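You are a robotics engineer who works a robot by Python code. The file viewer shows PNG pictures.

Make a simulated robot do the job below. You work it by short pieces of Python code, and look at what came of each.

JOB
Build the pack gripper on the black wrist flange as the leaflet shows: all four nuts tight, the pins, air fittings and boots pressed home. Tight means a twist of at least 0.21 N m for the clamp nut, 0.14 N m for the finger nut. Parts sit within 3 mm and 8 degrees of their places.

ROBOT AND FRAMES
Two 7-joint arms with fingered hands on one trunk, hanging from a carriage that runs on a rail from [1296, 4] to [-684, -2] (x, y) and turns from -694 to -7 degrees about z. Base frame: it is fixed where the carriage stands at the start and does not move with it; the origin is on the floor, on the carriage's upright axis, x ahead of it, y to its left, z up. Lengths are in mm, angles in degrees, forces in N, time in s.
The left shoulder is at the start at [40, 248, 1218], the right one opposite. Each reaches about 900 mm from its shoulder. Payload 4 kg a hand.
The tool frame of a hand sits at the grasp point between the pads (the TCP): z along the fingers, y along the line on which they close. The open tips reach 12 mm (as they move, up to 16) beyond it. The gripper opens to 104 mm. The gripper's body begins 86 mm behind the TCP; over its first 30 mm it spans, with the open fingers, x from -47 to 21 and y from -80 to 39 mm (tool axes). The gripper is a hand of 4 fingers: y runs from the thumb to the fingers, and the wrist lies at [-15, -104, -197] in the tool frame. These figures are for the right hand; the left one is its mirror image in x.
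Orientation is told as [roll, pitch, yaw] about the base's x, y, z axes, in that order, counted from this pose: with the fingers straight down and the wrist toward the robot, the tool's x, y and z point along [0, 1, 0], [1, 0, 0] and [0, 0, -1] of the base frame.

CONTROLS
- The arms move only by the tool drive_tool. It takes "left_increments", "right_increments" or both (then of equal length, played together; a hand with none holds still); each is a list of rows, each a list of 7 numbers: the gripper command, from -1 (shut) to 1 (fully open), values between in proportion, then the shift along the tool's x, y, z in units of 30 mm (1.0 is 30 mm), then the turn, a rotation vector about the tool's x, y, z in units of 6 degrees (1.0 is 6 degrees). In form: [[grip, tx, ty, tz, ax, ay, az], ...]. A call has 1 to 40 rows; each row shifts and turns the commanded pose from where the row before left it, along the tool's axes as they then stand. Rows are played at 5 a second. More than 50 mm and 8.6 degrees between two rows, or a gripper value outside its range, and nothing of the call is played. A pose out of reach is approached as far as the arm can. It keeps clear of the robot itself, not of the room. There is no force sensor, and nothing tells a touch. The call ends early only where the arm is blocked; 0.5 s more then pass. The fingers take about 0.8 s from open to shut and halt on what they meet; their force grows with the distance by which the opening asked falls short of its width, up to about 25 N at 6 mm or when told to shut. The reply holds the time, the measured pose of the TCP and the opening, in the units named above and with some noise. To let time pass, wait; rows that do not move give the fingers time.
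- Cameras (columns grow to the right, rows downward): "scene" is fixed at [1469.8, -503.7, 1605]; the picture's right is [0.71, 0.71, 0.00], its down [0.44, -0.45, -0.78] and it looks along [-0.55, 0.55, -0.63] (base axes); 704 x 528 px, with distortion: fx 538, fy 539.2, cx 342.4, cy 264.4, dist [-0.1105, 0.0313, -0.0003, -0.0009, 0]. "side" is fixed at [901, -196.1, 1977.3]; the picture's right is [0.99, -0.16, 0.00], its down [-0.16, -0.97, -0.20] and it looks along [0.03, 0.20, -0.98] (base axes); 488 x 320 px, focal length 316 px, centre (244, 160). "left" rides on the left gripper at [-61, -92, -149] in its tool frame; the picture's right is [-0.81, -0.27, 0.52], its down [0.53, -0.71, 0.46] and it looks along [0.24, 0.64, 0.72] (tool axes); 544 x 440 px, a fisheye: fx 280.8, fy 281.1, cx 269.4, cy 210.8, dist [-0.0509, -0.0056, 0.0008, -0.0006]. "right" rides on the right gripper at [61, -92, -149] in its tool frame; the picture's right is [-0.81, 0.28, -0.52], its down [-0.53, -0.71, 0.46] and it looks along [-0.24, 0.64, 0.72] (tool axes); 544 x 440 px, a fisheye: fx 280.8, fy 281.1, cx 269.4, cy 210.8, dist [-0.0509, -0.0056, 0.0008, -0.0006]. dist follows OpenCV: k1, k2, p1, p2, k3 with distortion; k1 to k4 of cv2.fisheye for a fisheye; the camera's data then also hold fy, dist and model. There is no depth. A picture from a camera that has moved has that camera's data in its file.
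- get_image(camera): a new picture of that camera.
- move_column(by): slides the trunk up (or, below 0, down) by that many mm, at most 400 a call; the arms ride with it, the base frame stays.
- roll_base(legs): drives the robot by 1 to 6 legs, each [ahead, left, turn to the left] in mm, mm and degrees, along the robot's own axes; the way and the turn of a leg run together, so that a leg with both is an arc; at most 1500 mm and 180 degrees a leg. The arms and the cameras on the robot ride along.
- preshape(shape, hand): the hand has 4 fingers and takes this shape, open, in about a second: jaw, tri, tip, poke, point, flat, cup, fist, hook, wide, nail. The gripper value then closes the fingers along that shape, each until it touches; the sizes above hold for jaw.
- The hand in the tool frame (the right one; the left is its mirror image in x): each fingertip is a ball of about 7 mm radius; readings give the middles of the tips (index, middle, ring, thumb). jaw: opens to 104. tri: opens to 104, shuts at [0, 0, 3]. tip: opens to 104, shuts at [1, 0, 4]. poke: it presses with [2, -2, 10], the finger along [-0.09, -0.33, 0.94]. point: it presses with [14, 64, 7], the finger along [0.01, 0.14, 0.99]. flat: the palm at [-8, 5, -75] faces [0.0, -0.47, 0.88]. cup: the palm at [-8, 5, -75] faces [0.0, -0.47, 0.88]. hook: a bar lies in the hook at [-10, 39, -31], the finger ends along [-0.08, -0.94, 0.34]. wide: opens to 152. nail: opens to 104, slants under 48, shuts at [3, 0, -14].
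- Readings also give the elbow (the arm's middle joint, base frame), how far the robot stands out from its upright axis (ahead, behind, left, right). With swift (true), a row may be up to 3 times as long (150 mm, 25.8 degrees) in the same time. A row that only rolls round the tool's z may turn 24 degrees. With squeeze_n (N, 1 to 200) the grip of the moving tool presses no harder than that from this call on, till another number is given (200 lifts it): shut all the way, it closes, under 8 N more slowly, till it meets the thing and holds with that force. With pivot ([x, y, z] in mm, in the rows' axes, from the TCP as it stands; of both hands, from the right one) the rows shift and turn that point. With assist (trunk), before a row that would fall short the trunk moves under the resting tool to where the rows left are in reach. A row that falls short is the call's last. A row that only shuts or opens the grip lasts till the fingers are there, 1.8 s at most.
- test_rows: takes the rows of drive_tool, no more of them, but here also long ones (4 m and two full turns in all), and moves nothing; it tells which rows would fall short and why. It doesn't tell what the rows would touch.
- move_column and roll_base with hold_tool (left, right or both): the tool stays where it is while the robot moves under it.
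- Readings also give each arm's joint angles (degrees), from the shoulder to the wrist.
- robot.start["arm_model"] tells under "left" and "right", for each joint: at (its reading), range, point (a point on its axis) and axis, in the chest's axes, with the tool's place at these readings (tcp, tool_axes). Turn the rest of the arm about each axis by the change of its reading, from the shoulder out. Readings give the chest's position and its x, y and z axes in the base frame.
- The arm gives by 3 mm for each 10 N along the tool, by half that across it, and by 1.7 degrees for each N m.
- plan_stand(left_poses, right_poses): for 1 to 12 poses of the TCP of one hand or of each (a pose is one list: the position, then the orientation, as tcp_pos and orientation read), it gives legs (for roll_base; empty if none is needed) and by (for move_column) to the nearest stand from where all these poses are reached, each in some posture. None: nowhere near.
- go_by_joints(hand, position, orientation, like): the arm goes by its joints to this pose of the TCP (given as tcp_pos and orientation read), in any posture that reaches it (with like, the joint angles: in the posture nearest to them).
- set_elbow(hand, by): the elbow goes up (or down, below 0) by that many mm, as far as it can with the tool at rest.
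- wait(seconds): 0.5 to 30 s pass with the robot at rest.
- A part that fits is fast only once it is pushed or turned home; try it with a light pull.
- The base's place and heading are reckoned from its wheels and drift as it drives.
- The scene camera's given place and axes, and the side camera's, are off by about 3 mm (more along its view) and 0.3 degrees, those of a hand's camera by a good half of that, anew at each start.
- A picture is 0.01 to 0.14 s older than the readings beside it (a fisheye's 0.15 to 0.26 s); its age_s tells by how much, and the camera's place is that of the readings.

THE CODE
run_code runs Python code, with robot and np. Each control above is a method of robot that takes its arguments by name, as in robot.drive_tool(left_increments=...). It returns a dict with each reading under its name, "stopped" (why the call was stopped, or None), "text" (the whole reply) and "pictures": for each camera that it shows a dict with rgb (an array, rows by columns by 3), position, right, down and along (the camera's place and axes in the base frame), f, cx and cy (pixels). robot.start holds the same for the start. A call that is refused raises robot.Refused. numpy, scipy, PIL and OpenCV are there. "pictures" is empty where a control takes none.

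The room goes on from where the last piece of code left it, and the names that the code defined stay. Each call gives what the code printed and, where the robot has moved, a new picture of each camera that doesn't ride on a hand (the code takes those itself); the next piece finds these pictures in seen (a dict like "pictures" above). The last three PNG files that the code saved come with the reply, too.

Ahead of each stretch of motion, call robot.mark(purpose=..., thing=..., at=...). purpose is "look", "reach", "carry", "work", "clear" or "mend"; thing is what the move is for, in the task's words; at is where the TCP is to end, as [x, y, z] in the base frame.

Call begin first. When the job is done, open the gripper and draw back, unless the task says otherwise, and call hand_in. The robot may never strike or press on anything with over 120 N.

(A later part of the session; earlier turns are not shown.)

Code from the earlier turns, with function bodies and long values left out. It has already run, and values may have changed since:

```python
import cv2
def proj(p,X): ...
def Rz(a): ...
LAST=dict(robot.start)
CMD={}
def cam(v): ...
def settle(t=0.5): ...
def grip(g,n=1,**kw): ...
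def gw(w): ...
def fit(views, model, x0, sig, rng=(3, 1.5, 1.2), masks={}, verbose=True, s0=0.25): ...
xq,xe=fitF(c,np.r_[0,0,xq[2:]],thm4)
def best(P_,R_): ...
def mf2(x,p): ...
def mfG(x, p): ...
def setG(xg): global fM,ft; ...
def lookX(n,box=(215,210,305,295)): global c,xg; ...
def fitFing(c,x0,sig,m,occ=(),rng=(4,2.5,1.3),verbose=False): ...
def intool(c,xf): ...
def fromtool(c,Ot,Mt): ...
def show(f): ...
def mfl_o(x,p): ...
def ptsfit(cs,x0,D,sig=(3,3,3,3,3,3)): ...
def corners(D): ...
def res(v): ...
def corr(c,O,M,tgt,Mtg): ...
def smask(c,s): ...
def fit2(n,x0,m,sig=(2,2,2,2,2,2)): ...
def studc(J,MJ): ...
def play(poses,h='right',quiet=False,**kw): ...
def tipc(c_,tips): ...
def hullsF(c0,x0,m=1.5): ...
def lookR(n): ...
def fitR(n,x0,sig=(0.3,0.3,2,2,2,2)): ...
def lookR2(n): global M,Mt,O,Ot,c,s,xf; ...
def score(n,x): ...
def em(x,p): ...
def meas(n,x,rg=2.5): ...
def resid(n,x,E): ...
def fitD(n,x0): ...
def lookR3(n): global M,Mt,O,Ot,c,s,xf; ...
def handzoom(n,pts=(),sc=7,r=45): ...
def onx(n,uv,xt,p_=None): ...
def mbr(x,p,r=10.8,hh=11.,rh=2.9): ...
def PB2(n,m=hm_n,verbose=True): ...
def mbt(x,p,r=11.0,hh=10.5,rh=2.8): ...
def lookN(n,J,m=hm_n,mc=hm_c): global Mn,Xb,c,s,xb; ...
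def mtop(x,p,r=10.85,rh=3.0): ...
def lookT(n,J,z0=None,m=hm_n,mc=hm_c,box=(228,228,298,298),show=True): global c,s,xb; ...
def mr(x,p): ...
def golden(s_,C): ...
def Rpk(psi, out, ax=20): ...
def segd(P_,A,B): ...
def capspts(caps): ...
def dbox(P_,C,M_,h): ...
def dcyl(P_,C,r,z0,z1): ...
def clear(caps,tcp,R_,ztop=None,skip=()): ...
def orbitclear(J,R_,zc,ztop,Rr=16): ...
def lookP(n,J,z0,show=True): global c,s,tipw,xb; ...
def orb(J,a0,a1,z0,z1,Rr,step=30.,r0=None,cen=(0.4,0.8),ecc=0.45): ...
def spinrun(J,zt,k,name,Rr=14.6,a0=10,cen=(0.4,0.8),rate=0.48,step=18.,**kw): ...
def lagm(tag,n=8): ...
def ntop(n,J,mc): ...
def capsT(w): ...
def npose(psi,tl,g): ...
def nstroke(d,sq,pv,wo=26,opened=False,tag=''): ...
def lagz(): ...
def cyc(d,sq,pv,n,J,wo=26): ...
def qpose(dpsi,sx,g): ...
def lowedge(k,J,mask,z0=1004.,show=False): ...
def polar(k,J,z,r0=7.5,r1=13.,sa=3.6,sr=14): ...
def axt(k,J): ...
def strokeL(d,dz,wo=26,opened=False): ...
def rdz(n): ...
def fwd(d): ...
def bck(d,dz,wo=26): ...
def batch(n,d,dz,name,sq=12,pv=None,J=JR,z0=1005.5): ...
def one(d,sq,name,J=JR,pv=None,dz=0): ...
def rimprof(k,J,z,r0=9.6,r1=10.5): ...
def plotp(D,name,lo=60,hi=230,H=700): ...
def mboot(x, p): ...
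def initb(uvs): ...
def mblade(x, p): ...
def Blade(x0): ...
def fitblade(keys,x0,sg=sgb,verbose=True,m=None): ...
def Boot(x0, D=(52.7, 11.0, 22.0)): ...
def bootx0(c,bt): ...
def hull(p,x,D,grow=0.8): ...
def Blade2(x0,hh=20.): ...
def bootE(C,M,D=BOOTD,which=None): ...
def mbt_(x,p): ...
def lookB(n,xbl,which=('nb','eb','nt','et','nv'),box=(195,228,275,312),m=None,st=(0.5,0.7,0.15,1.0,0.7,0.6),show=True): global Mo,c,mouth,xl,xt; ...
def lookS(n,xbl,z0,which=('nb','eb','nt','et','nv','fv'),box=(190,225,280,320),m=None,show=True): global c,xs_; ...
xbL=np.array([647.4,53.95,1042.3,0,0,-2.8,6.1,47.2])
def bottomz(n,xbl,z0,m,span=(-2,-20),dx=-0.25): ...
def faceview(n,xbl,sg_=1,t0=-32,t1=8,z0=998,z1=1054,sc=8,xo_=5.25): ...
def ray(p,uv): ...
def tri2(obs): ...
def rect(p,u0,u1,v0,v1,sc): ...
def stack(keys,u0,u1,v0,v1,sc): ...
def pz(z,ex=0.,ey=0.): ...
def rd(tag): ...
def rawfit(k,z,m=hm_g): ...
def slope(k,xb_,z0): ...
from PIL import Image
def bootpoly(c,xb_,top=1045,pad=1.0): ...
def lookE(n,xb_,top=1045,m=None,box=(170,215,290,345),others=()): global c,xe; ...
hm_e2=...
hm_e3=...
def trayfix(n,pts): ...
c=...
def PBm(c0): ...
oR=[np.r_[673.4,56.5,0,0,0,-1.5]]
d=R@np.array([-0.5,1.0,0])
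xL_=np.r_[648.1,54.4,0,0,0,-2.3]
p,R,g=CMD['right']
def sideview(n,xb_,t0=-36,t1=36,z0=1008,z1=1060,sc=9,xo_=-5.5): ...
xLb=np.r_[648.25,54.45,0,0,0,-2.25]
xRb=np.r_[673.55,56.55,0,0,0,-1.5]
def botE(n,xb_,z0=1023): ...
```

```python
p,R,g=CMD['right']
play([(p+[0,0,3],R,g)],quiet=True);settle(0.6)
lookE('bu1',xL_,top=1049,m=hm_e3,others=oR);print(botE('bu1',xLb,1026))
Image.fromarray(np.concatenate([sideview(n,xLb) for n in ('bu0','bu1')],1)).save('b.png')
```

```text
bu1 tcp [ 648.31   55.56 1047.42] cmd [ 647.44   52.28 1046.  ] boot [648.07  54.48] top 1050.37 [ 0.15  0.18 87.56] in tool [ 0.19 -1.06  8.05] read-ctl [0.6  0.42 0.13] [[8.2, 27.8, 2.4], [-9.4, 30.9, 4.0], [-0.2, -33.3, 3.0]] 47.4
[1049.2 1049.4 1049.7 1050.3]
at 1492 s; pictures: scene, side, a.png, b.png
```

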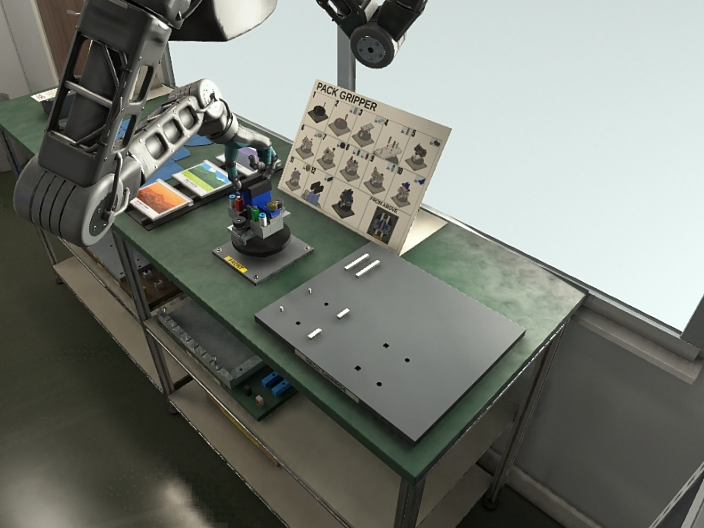

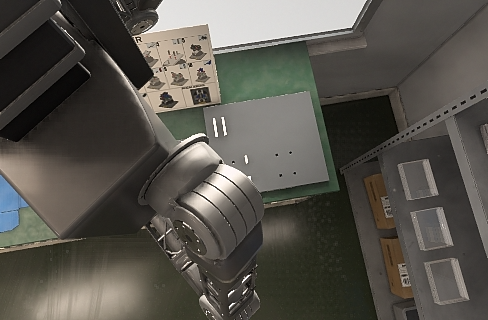

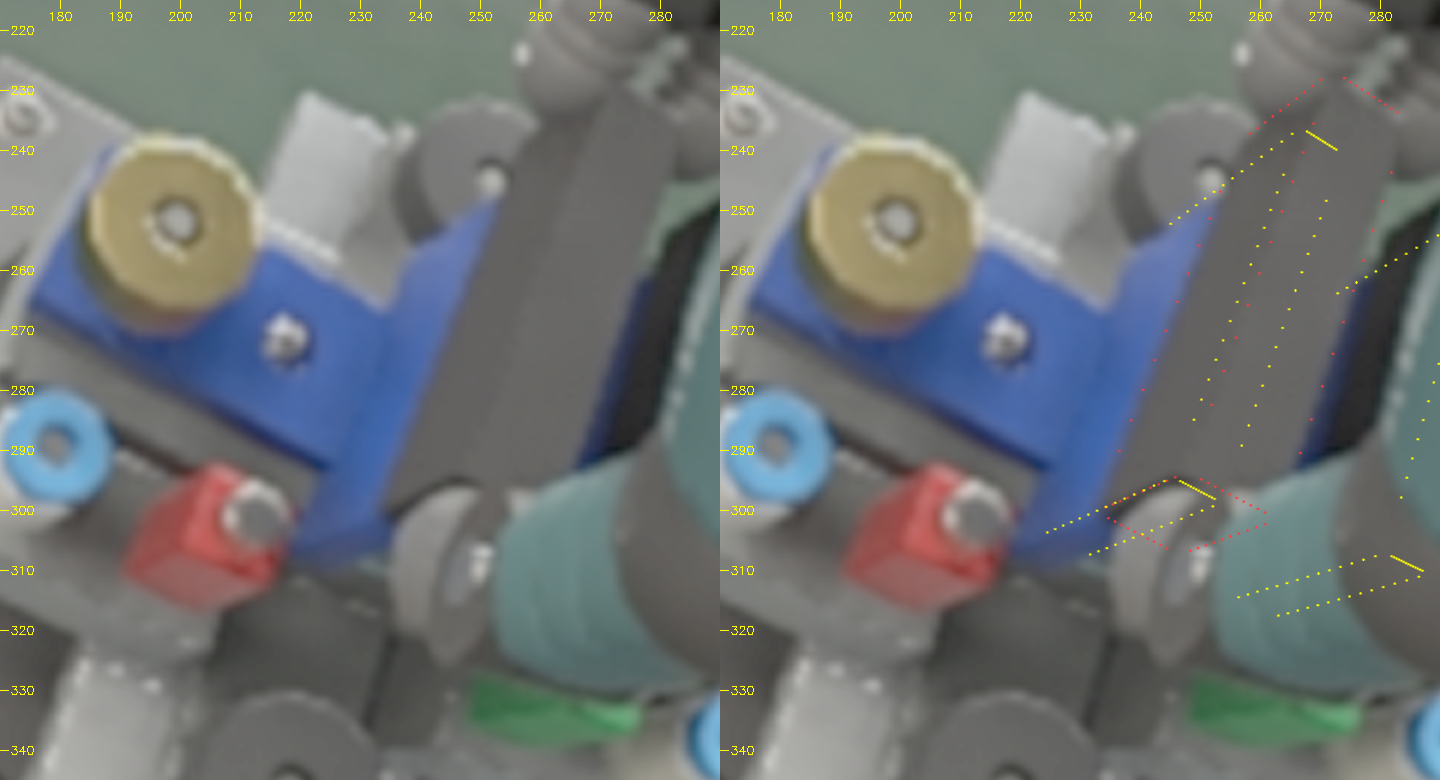

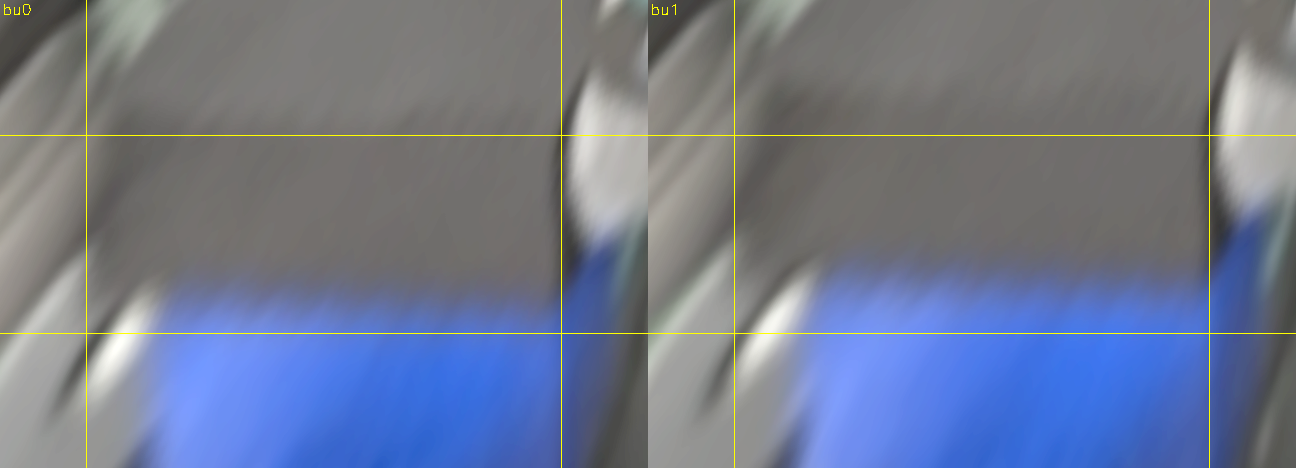

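```python
robot.mark(purpose='mend',thing='second black boot',at=[648,55,1042.5])
p,R,g=CMD['right']
play([(p+[0,-0.2,-1.5],R,gw(58)),(p+[0,-0.6,-3.5],R,gw(60)),(p+[0,-0.8,-5],R,gw(60))],quiet=True,squeeze_n=200);settle(0.6)
lookE('bu2',xL_,top=1045.5,m=hm_e2,others=oR);print(botE('bu2',xLb))
grip(gw(48),1,squeeze_n=1.5);settle(0.6)
lookE('bu3',xL_,top=1045.5,m=hm_e3,others=oR);print(botE('bu3',xLb))
p,R,g=CMD['right']
play([(p+[0,0,2],R,g),(p+[0,0,4],R,g)],quiet=True);settle(0.6)
lookE('bu4',xL_,top=1047.5,m=hm_e3,others=oR);print(botE('bu4',xLb,1025))
```

```text
bu2 tcp [ 647.54   54.63 1043.2 ] cmd [ 647.44   51.48 1041.  ] boot [648.13  54.53] top 1046.76 [ 0.   -0.3  87.13] in tool [-0.59 -0.05  7.44] read-ctl [-1.13 -0.66  0.86] [[8.7, 36.5, 3.9], [-9.3, 36.9, 3.3], [-0.1, -37.8, 3.3]] 60.7
[1045.9 1046.3 1046.6 1047.2]
bu3 tcp [ 647.55   54.89 1042.99] cmd [ 647.44   51.48 1041.  ] boot [648.25  54.43] top 1045.86 [ 0.1  -0.21 87.43] in tool [-0.71 -0.4   8.14] read-ctl [-1.09  0.04  0.83] [[8.7, 33.5, 4.0], [-9.3, 33.5, 3.1], [0.1, -32.2, 3.1]] 51.0
[1045.5 1045.7 1046.1 1046.5]
bu4 tcp [ 648.17   54.96 1046.63] cmd [ 647.44   51.48 1045.  ] boot [648.39  54.49] top 1049.45 [-0.17 -0.25 87.64] in tool [-0.25 -0.43  8.19] read-ctl [ 0.55  0.82 -0.31] [[8.7, 33.5, 4.0], [-9.4, 31.8, 4.2], [0.1, -32.2, 3.1]] 51.1
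[1050.1 1050.  1050.1 1050.2]
at 1496 s; pictures: scene, side, a.png
```

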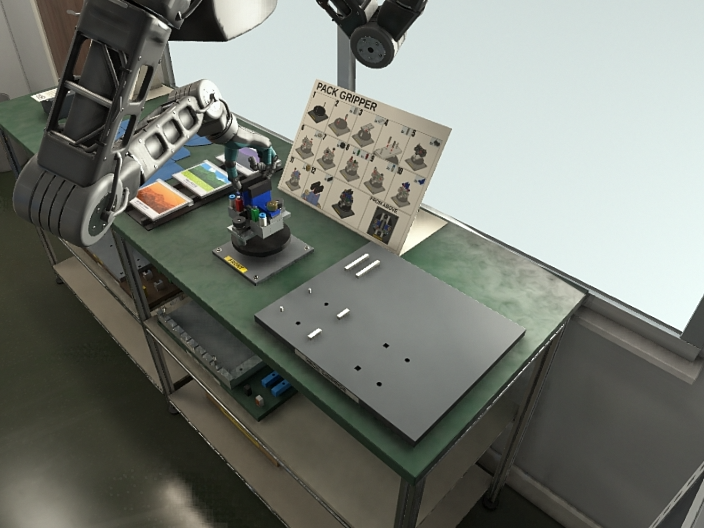

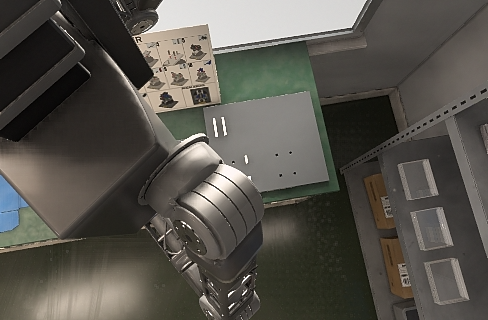

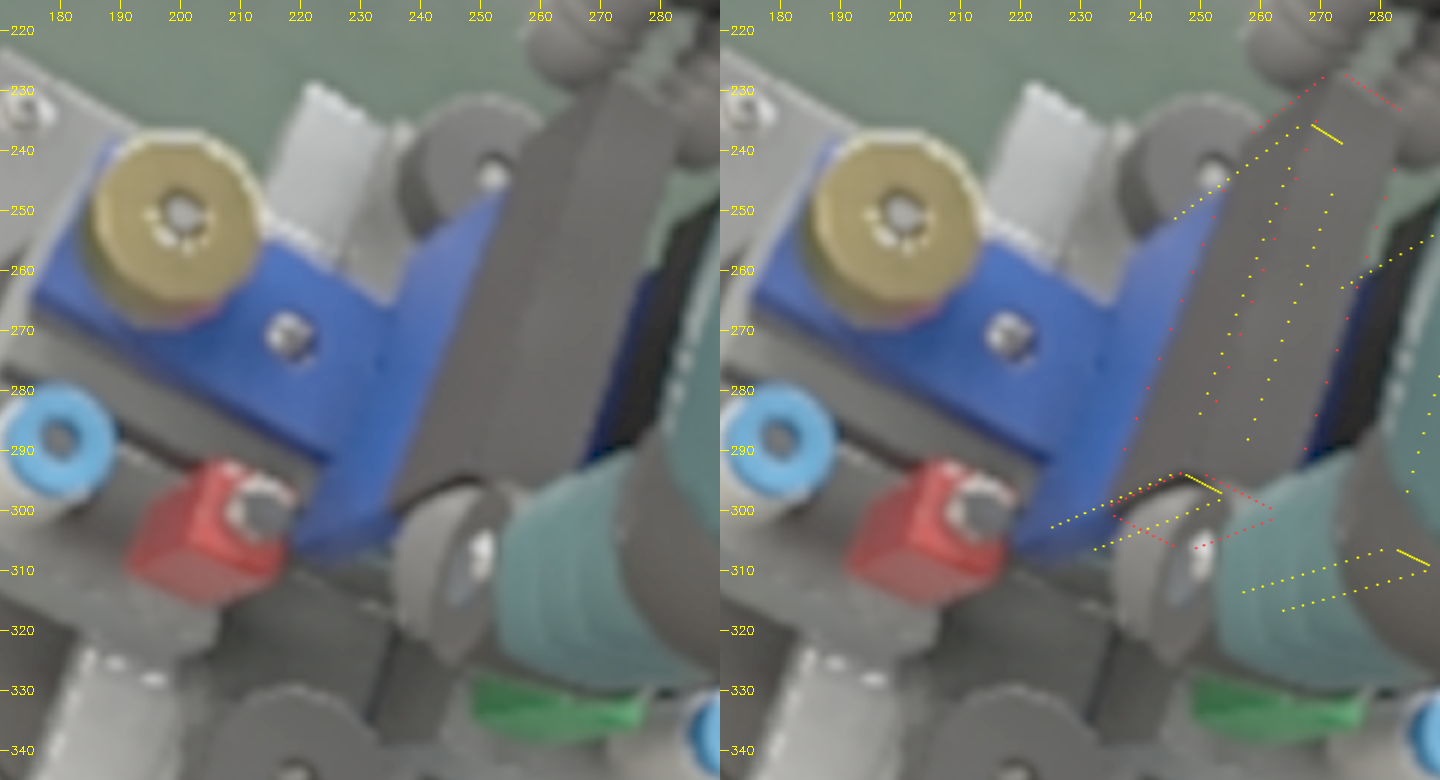

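```python
robot.mark(purpose='mend',thing='second black boot (lift clear)',at=[648,55,1075])
pS=CMD['right'][0].copy()
p,R,g=CMD['right']
play([(p+[0,0,z],R,g) for z in (3,8,14,20,25,28)],quiet=True);settle(0.7)
def lookF(n,top):
    lookE(n,xL_,top=top,m=hm_e3,others=oR)
lookF('bu5',1077.5)
xl=fit([c],Blade2(xbL),np.r_[648.2,54.4,1043,0,0,-2.3,6.1,47.2],[0.7,0.7,0.3,0.4,0.4,0.7,0.03,0.05],rng=(2.5,1.5,1.3),masks={0:[hm_e3,bootpoly(c,np.r_[xe[:2],0,0,0,-2.3],xe[2]+11,1)]})
```

```text
bu5 tcp [ 647.89   54.41 1074.44] cmd [ 647.44   51.48 1073.  ] boot [648.39  54.27] top 1077.59 [-0.18 -0.22 87.72] in tool [-0.52 -0.09  7.85] read-ctl [-1.29 -0.03 -0.34] [[8.7, 33.5, 4.0], [-9.4, 31.8, 4.2], [0.1, -32.2, 3.1]] 51.3
fit [ 647.95   53.92 1042.95   -0.06   -0.07   -1.93    6.1    47.2 ] sd [0.2  0.2  0.29 0.36 0.34 0.27 0.03 0.05] n [0, 5, 0, 1, 10, 14, 14] med|r| [None, 0.1, None, 0.07, 0.3, 0.15, 0.21]
at 1499 s; pictures: scene, side, a.png
```

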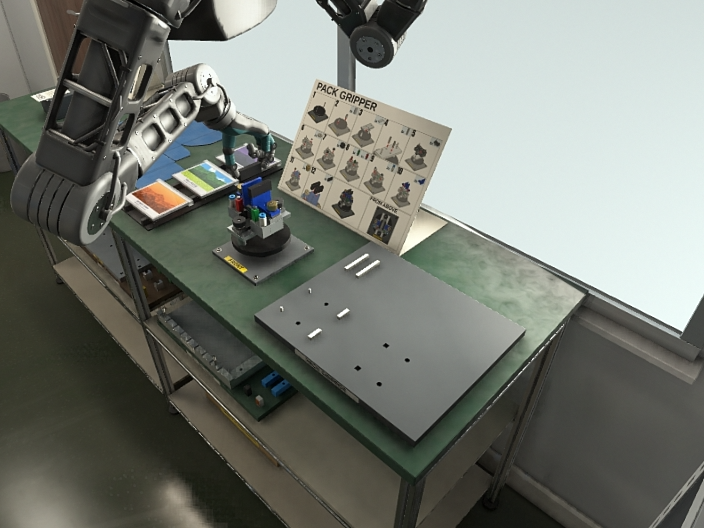

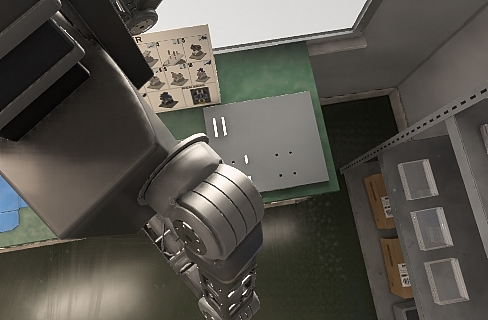

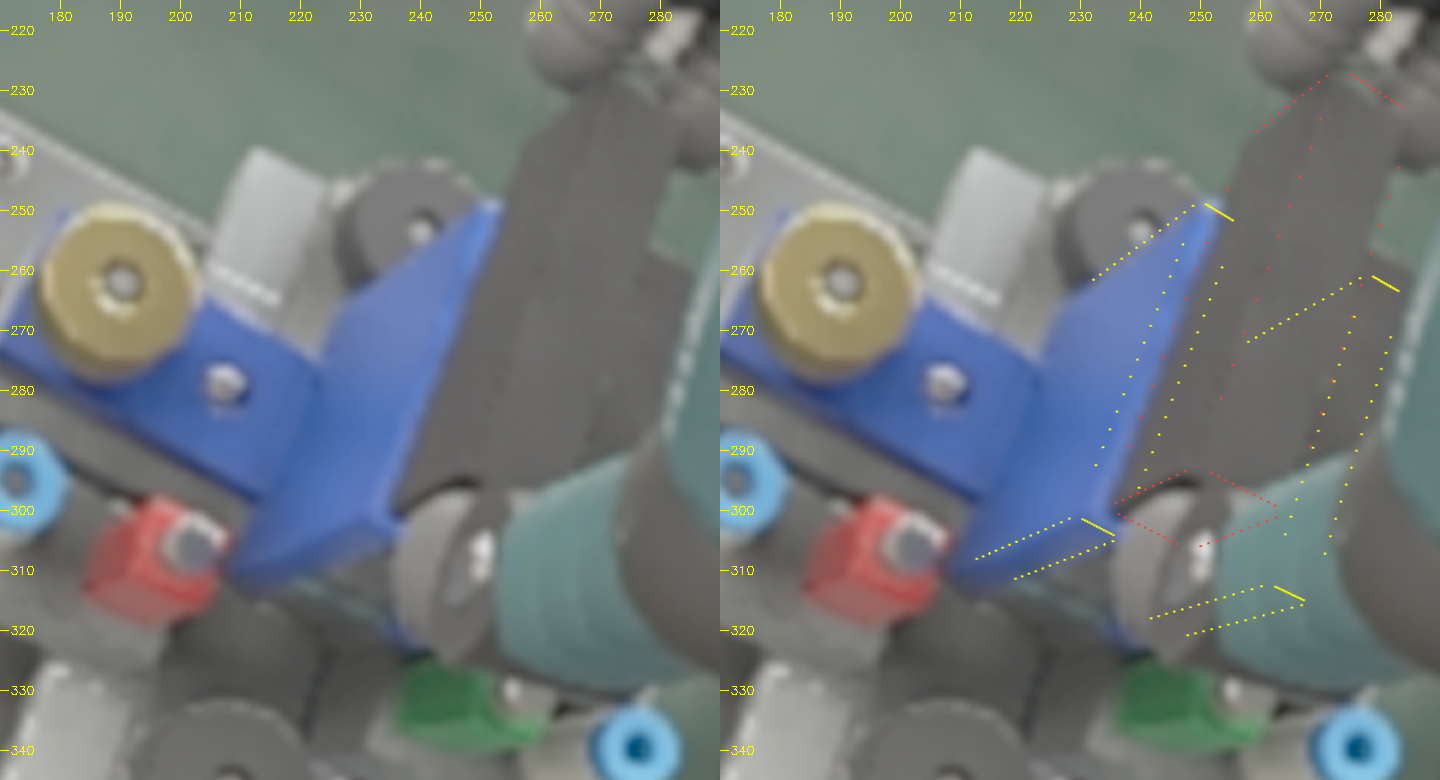

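```python
robot.mark(purpose='carry',thing='second black boot',at=[648,54.8,1043])
p,R,g=CMD['right']
play([(p+[0,0,z],R,g) for z in (-3.5,-7.5,-10.5)],quiet=True);settle(0.7)
lookF('bu6',1067.5);print(botE('bu6',xLb,1045.5))
```

```text
bu6 tcp [ 647.87   54.3  1064.19] cmd [ 647.44   51.48 1062.5 ] boot [648.5   54.35] top 1066.51 [-0.09 -0.58 87.71] in tool [-0.63  0.1   8.68] read-ctl [-0.01 -0.26 -0.01] [[8.7, 33.5, 4.0], [-9.4, 31.8, 4.2], [0.1, -32.2, 3.1]] 51.3
[1067.6 1067.7 1067.8 1067.9]
at 1500 s; pictures: scene, side, a.png
```

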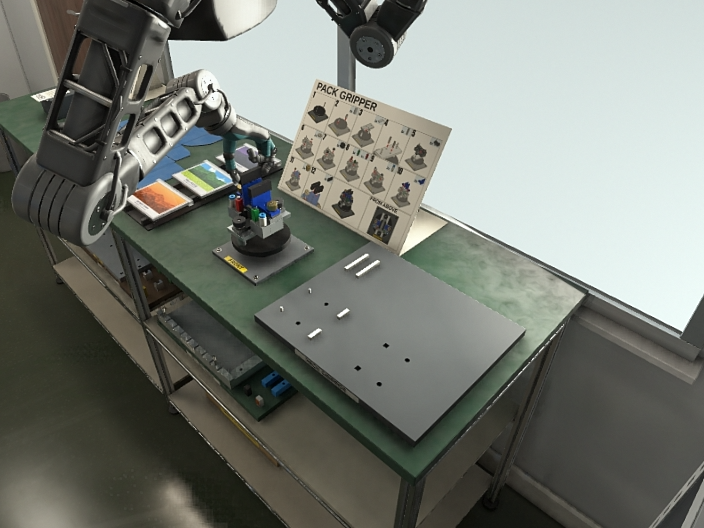

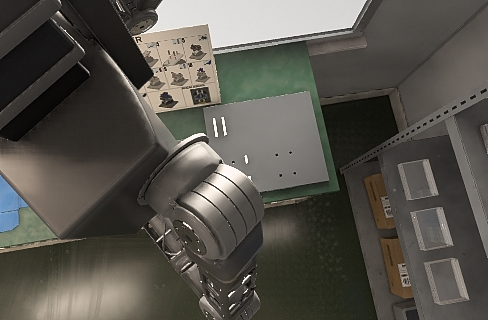

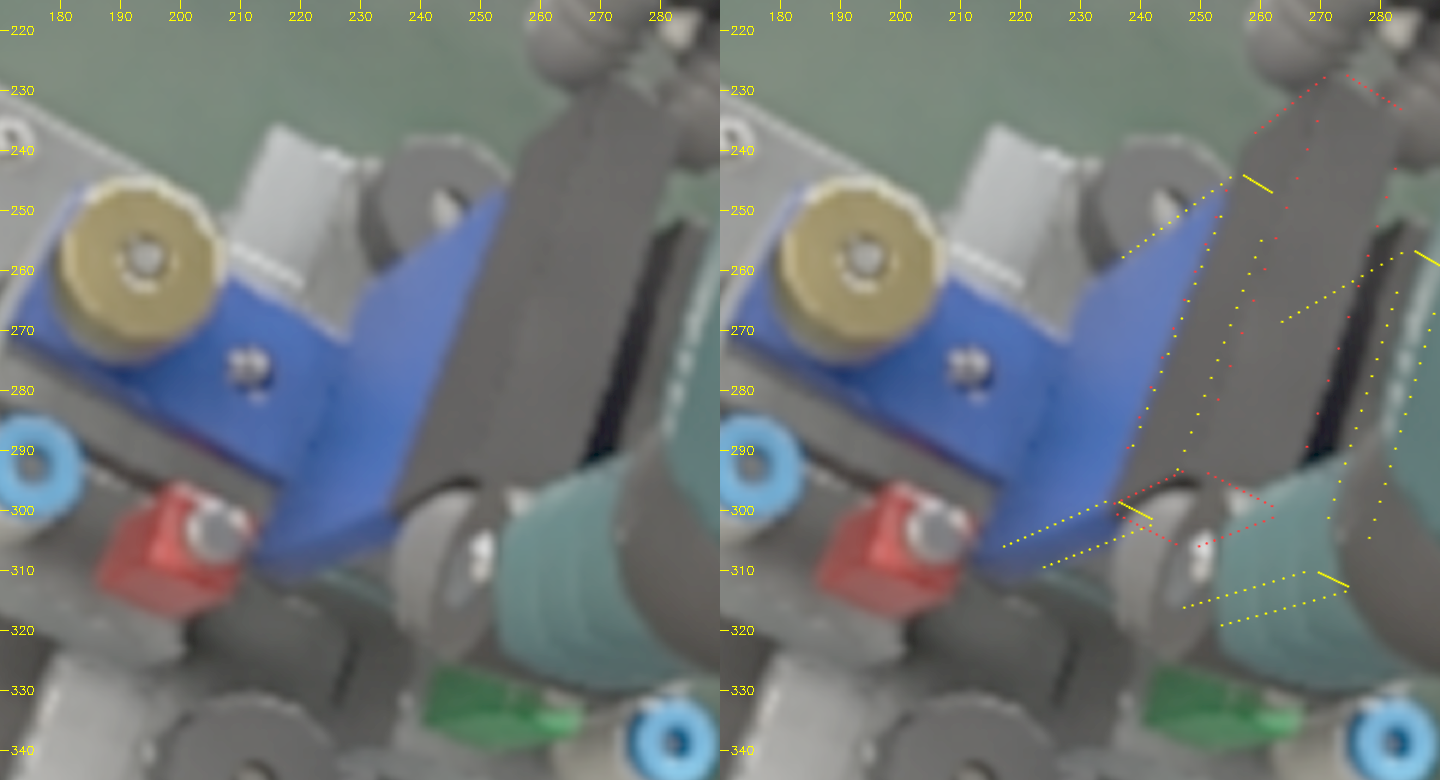

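```python
p,R,g=CMD['right']
play([(p+[-0.15,0.35,z],R,g) for z in (-1.5,-3.2,-5)],quiet=True);settle(0.7)
lookF('bu7',1062.5);print(botE('bu7',xLb,1040.5))
```

```text
bu7 tcp [ 648.45   55.16 1059.25] cmd [ 647.29   51.83 1057.5 ] boot [648.22  54.44] top 1062.28 [-0.19 -0.12 87.61] in tool [ 0.2  -0.71  7.97] read-ctl [-0.35  1.49 -0.59] [[8.9, 32.2, 4.5], [-9.3, 31.0, 3.8], [0.1, -32.4, 2.7]] 49.1
[1062.2 1062.3 1062.2 1062.5]
at 1502 s; pictures: scene, side, a.png
```

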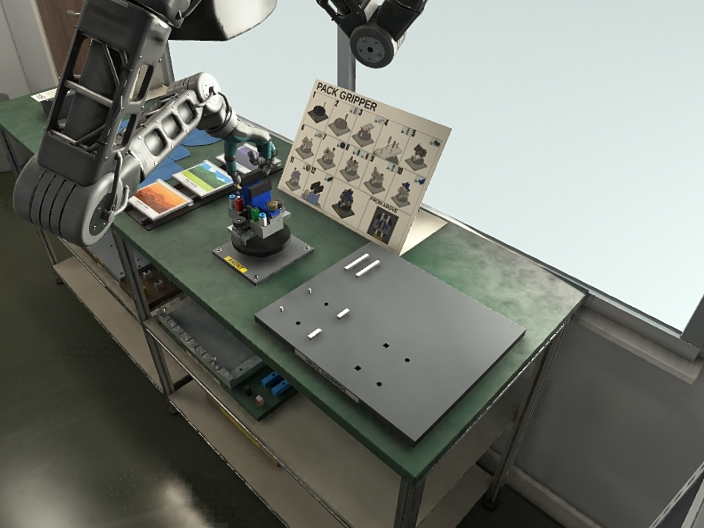

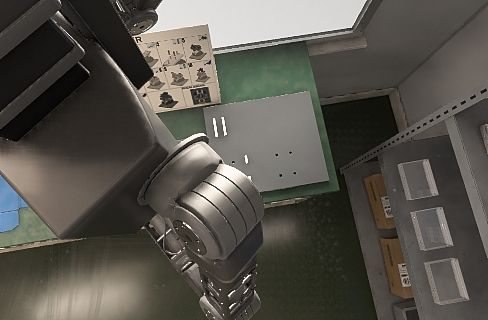

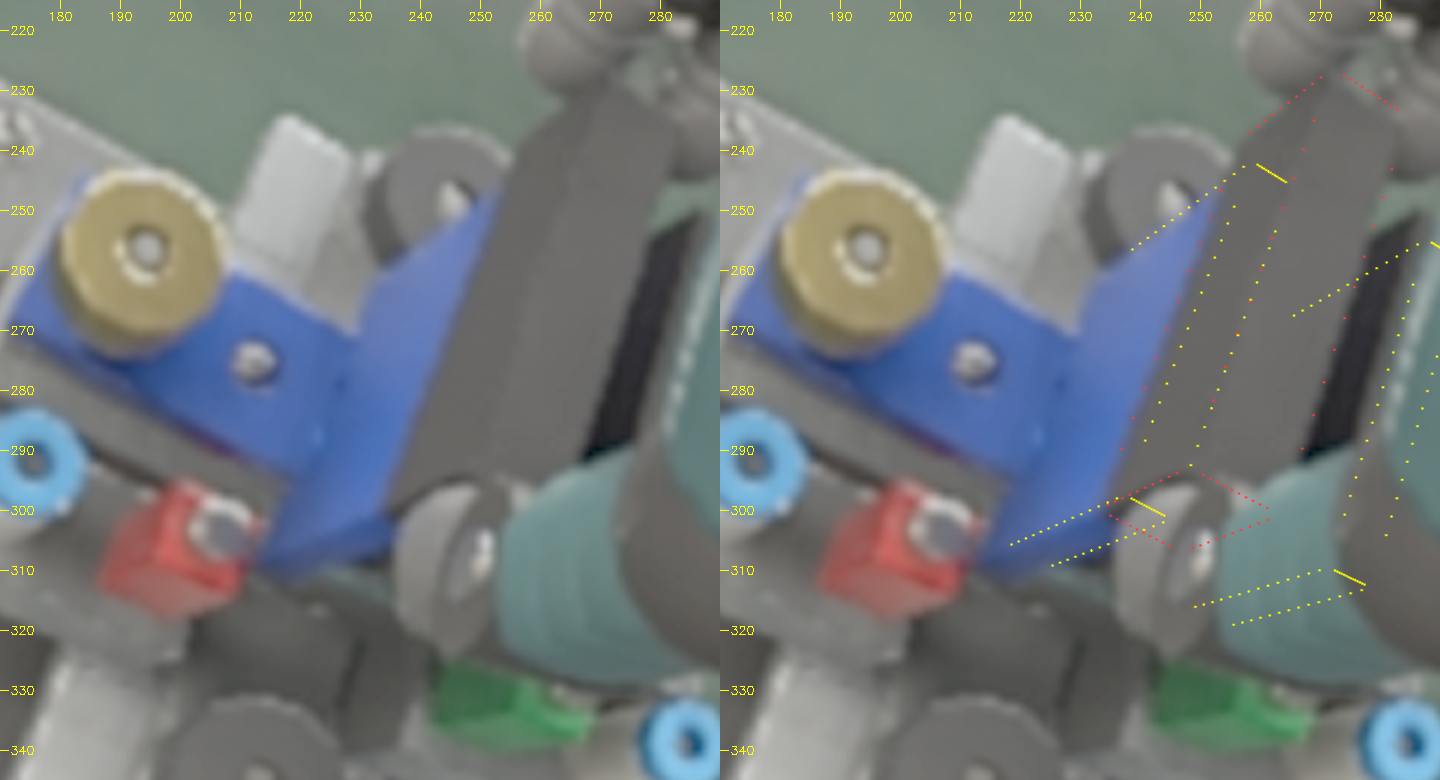

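```python
p,R,g=CMD['right']
play([(p+[-0.1,-0.2,z],R,g) for z in (-3,-7,-11,-14,-16.5)],quiet=True);settle(0.6)
lookF('bu8',1046);print(botE('bu8',xLb,1024))
```

```text
bu8 tcp [ 648.19   55.1  1043.25] cmd [ 647.19   51.63 1041.  ] boot [647.96  54.63] top 1046.56 [-0.02 -0.06 87.7 ] in tool [ 0.21 -0.45  7.69] read-ctl [0.49 0.36 0.43] [[8.9, 32.2, 4.5], [-9.3, 31.0, 3.8], [0.1, -32.4, 2.7]] 47.9
[1045.7 1045.6 1045.8 1045.8]
at 1504 s; pictures: scene, side, a.png
```

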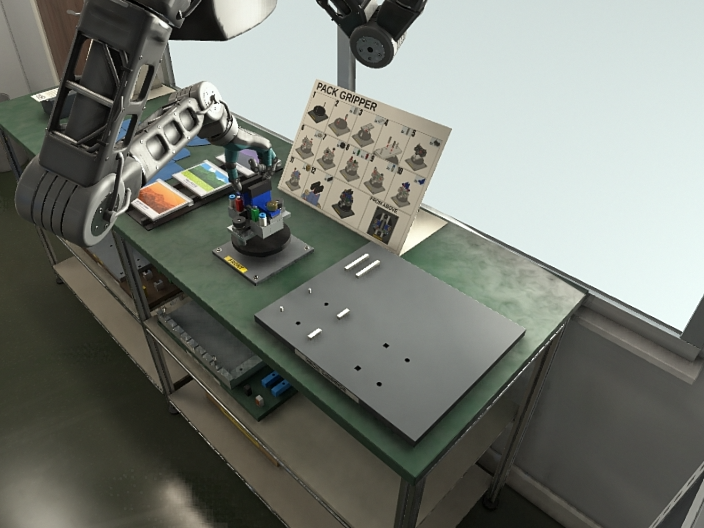

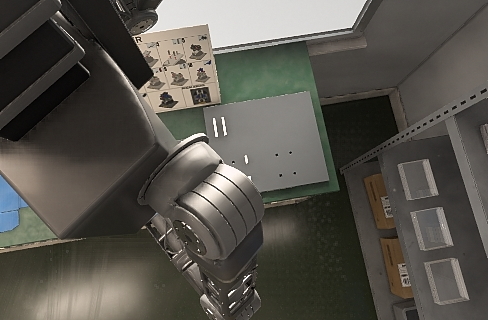

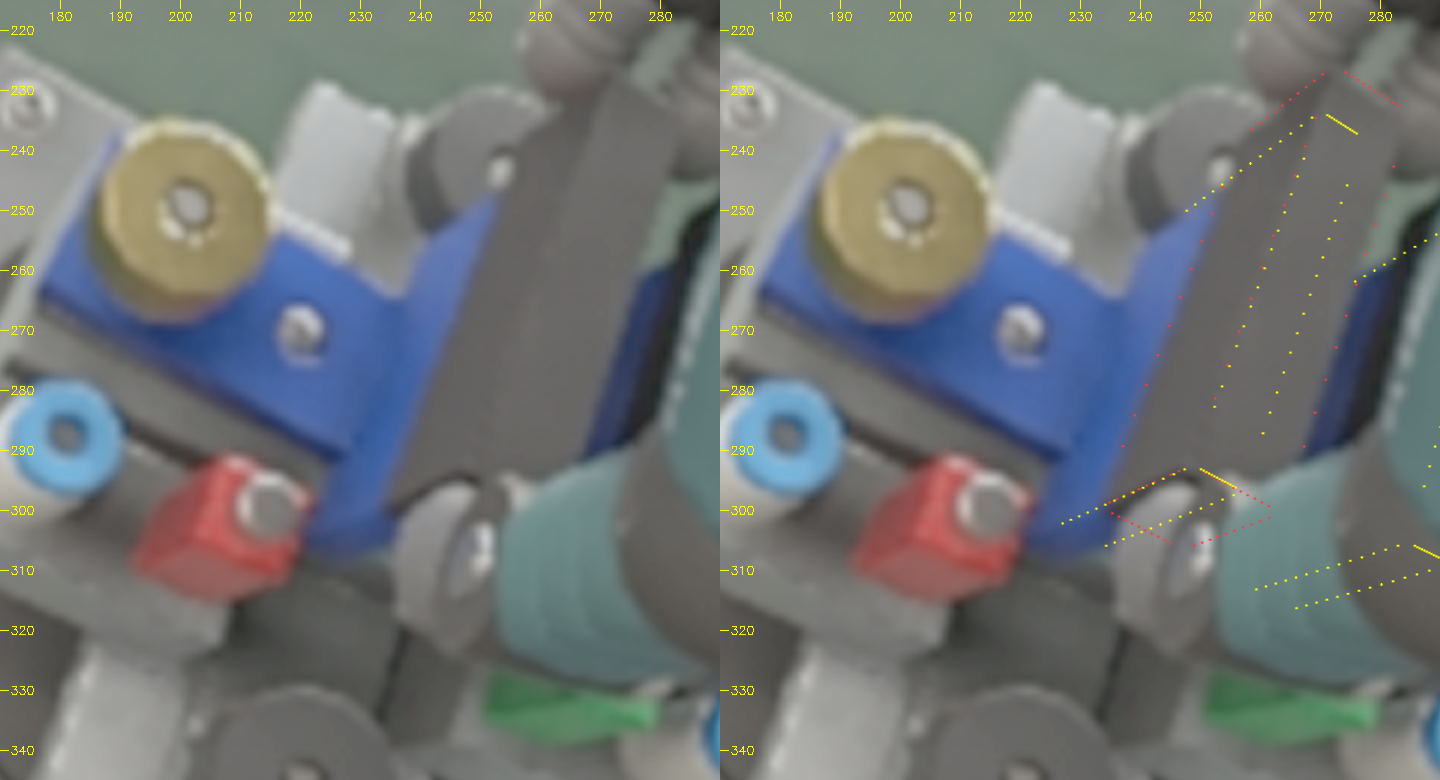

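```python
robot.mark(purpose='work',thing='second black boot',at=[648.2,54.4,1054])
p,R,g=CMD['right']
play([(p+[0,0,-1.0],R,gw(60)),(p+[0,0,-1.0],R,gw(60))],quiet=True,squeeze_n=200)
q=p+[0,-0.6,0]
play([(q+[0,0,5],R,gw(61)),(q+[0,0,13],R,gw(61)),(q+[0,0,19],R,gw(56)),(q+[0,0,20],R,gw(25)),(q+[0,0,19],R,gw(4)),(q+[0,0,17.5],R,-1)],quiet=True,squeeze_n=12);grip(-1);settle(0.6)
hm_t=[(246,250),(250,228),(262,205),(290,165),(330,135),(544,170),(544,440),(440,440),(400,300),(370,285),(320,320),(275,305),(250,285)]
lookE('bu9',xL_,top=1045.5,m=hm_t,others=oR)
```

```text
bu9 tcp [ 647.79   54.61 1060.31] cmd [ 647.19   51.03 1058.5 ] boot [648.03  54.33] top 1045.72 [-0.   -0.11 87.61] in tool [-0.23 -0.2  25.59] read-ctl [0.19 0.38 0.08] [[9.0, 2.7, 3.6], [-10.1, 2.7, 2.9], [0.0, -3.5, 2.3]] 0.0
at 1510 s; pictures: scene, side, a.png
```

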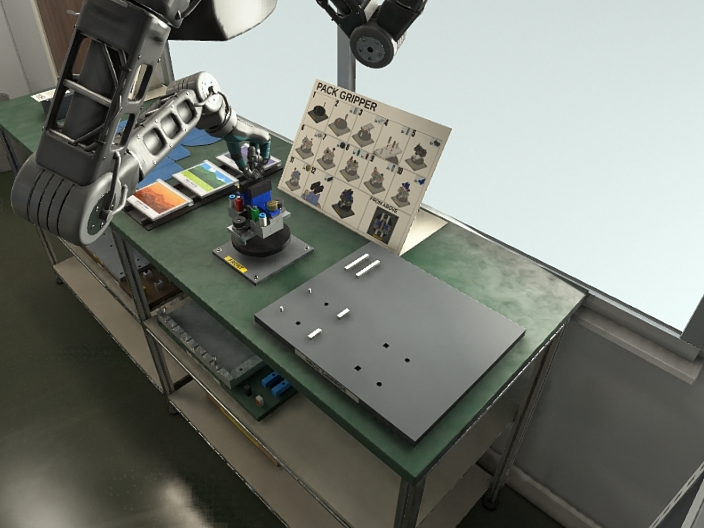

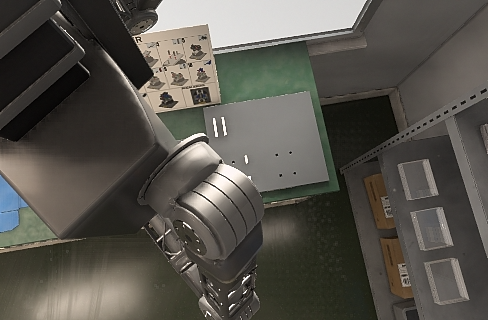

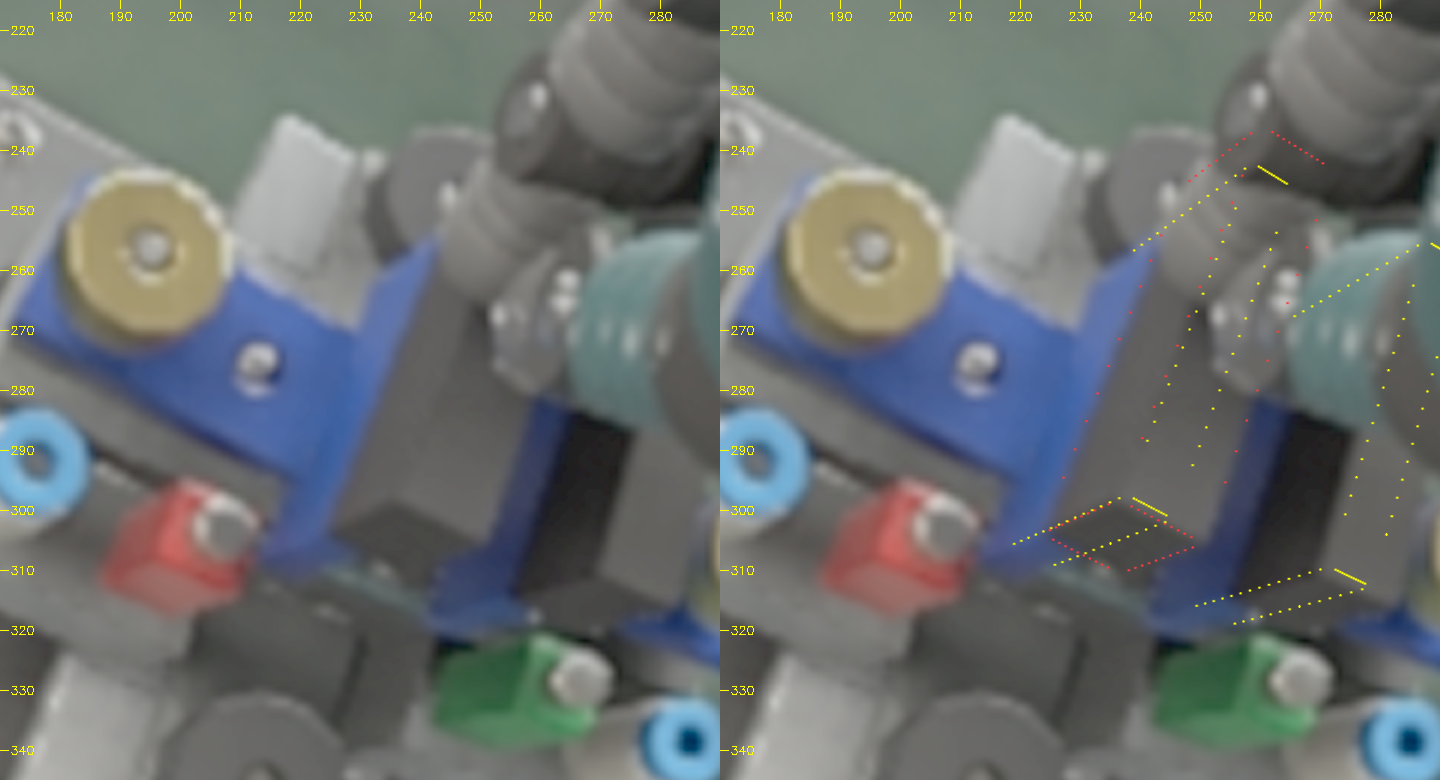

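```python
p,R,g=CMD['right']
play([(p+[0,0,-3.5],R,g),(p+[0,0.1,-7],R,g),(p+[0,0.5,-10.3],R,g)],quiet=True);settle(0.6)
lookE('bv0',xL_,top=1045.5,m=hm_t,others=oR);print(botE('bv0',xLb)[:2])
tp=np.array(LAST['right_fingertips'])
if tp[0,0]<11.5 and tp[1,0]>-12.5 and c['tcp'][2]>1052:
    p,R,g=CMD['right']
    play([(p+[0,0.3,-2.2],R,g),(p+[0,0.6,-4.4],R,g)],quiet=True);settle(0.7)
    lookE('bv1',xL_,top=1045.5,m=hm_t,others=oR);print(botE('bv1',xLb)[:2])
```

```text
bv0 tcp [ 646.94   54.55 1055.06] cmd [ 647.19   51.53 1048.2 ] boot [647.97  54.39] top 1045.13 [ 0.32 -0.32 87.08] in tool [-1.08 -0.04 20.93] read-ctl [-1.53 -0.43  4.78] [[9.0, 2.7, 3.6], [-10.1, 2.7, 2.9], [-0.8, -1.8, 1.4]] 0.0
[1044.2 1044.1]
bv1 tcp [ 647.14   54.93 1054.97] cmd [ 647.19   52.13 1043.8 ] boot [648.24  54.27] top 1045.39 [ 0.43 -0.38 87.3 ] in tool [-1.29 -0.52 20.58] read-ctl [-1.05 -0.34  9.59] [[9.3, 1.6, 4.0], [-10.1, 2.7, 2.9], [-1.3, -3.4, 1.6]] 0.0
[1045.7 1045.5]
at 1513 s; pictures: scene, side, a.png
```

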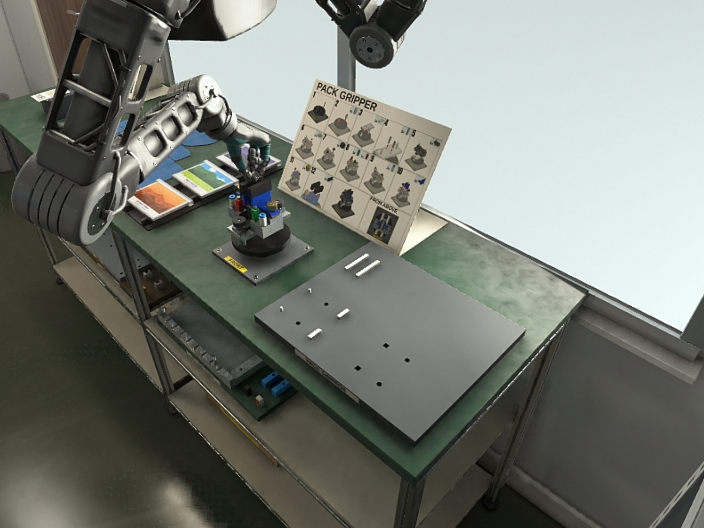

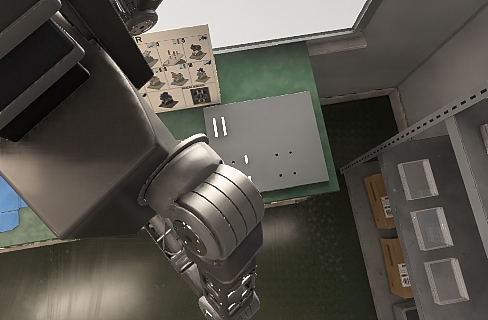

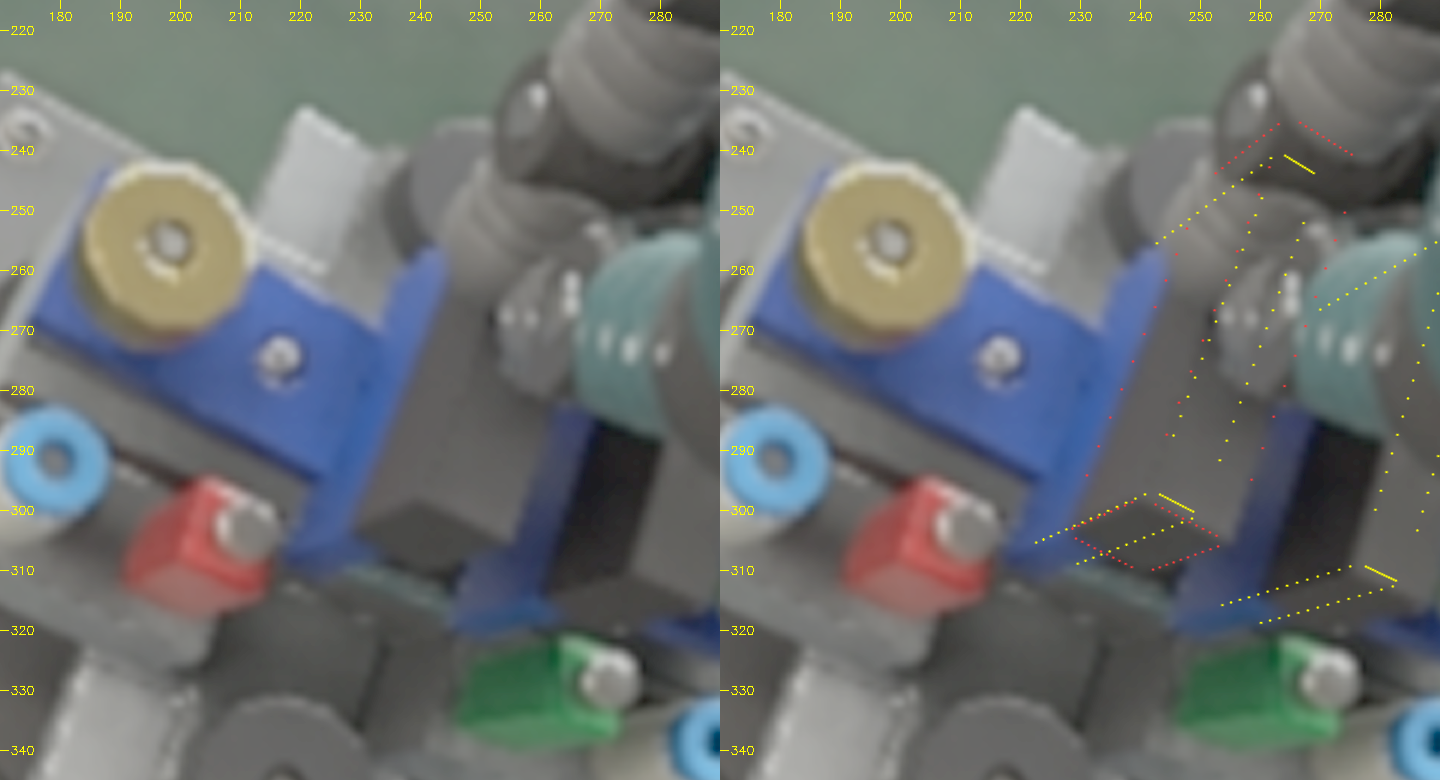

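```python
p,R,g=CMD['right']
play([(p+[0,-0.5,4.4],R,g),(p+[0,-0.9,9],R,g),(p+[0,-1.0,15],R,g)],quiet=True)
robot.mark(purpose='work',thing='second black boot (light pull)',at=[648,54.8,1047])
q=np.array([647.5,51.4,0])
play([(q+[0,0,1060.5],R,gw(25)),(q+[0,0,1060.5],R,gw(55)),(q+[0,0,1059],R,gw(63)),(q+[0,0,1053],R,gw(62)),(q+[0,0,1046],R,gw(61)),(q+[0,0,1041],R,gw(60))],quiet=True);settle(0.6)
lookE('bv2',xL_,top=1045.5,m=hm_e2,others=oR);print(botE('bv2',xLb))
```

```text
bv2 tcp [ 648.64   54.87 1042.96] cmd [ 647.5   51.4 1041. ] boot [648.15  54.36] top 1045.98 [ 0.1  -0.21 87.68] in tool [ 0.46 -0.51  7.98] read-ctl [0.78 0.92 0.54] [[8.8, 36.6, 4.4], [-9.4, 36.5, 3.4], [-0.5, -37.9, 2.9]] 60.2
[1045.8 1045.6 1045.8 1046. ]
at 1517 s; pictures: scene, side, a.png
```

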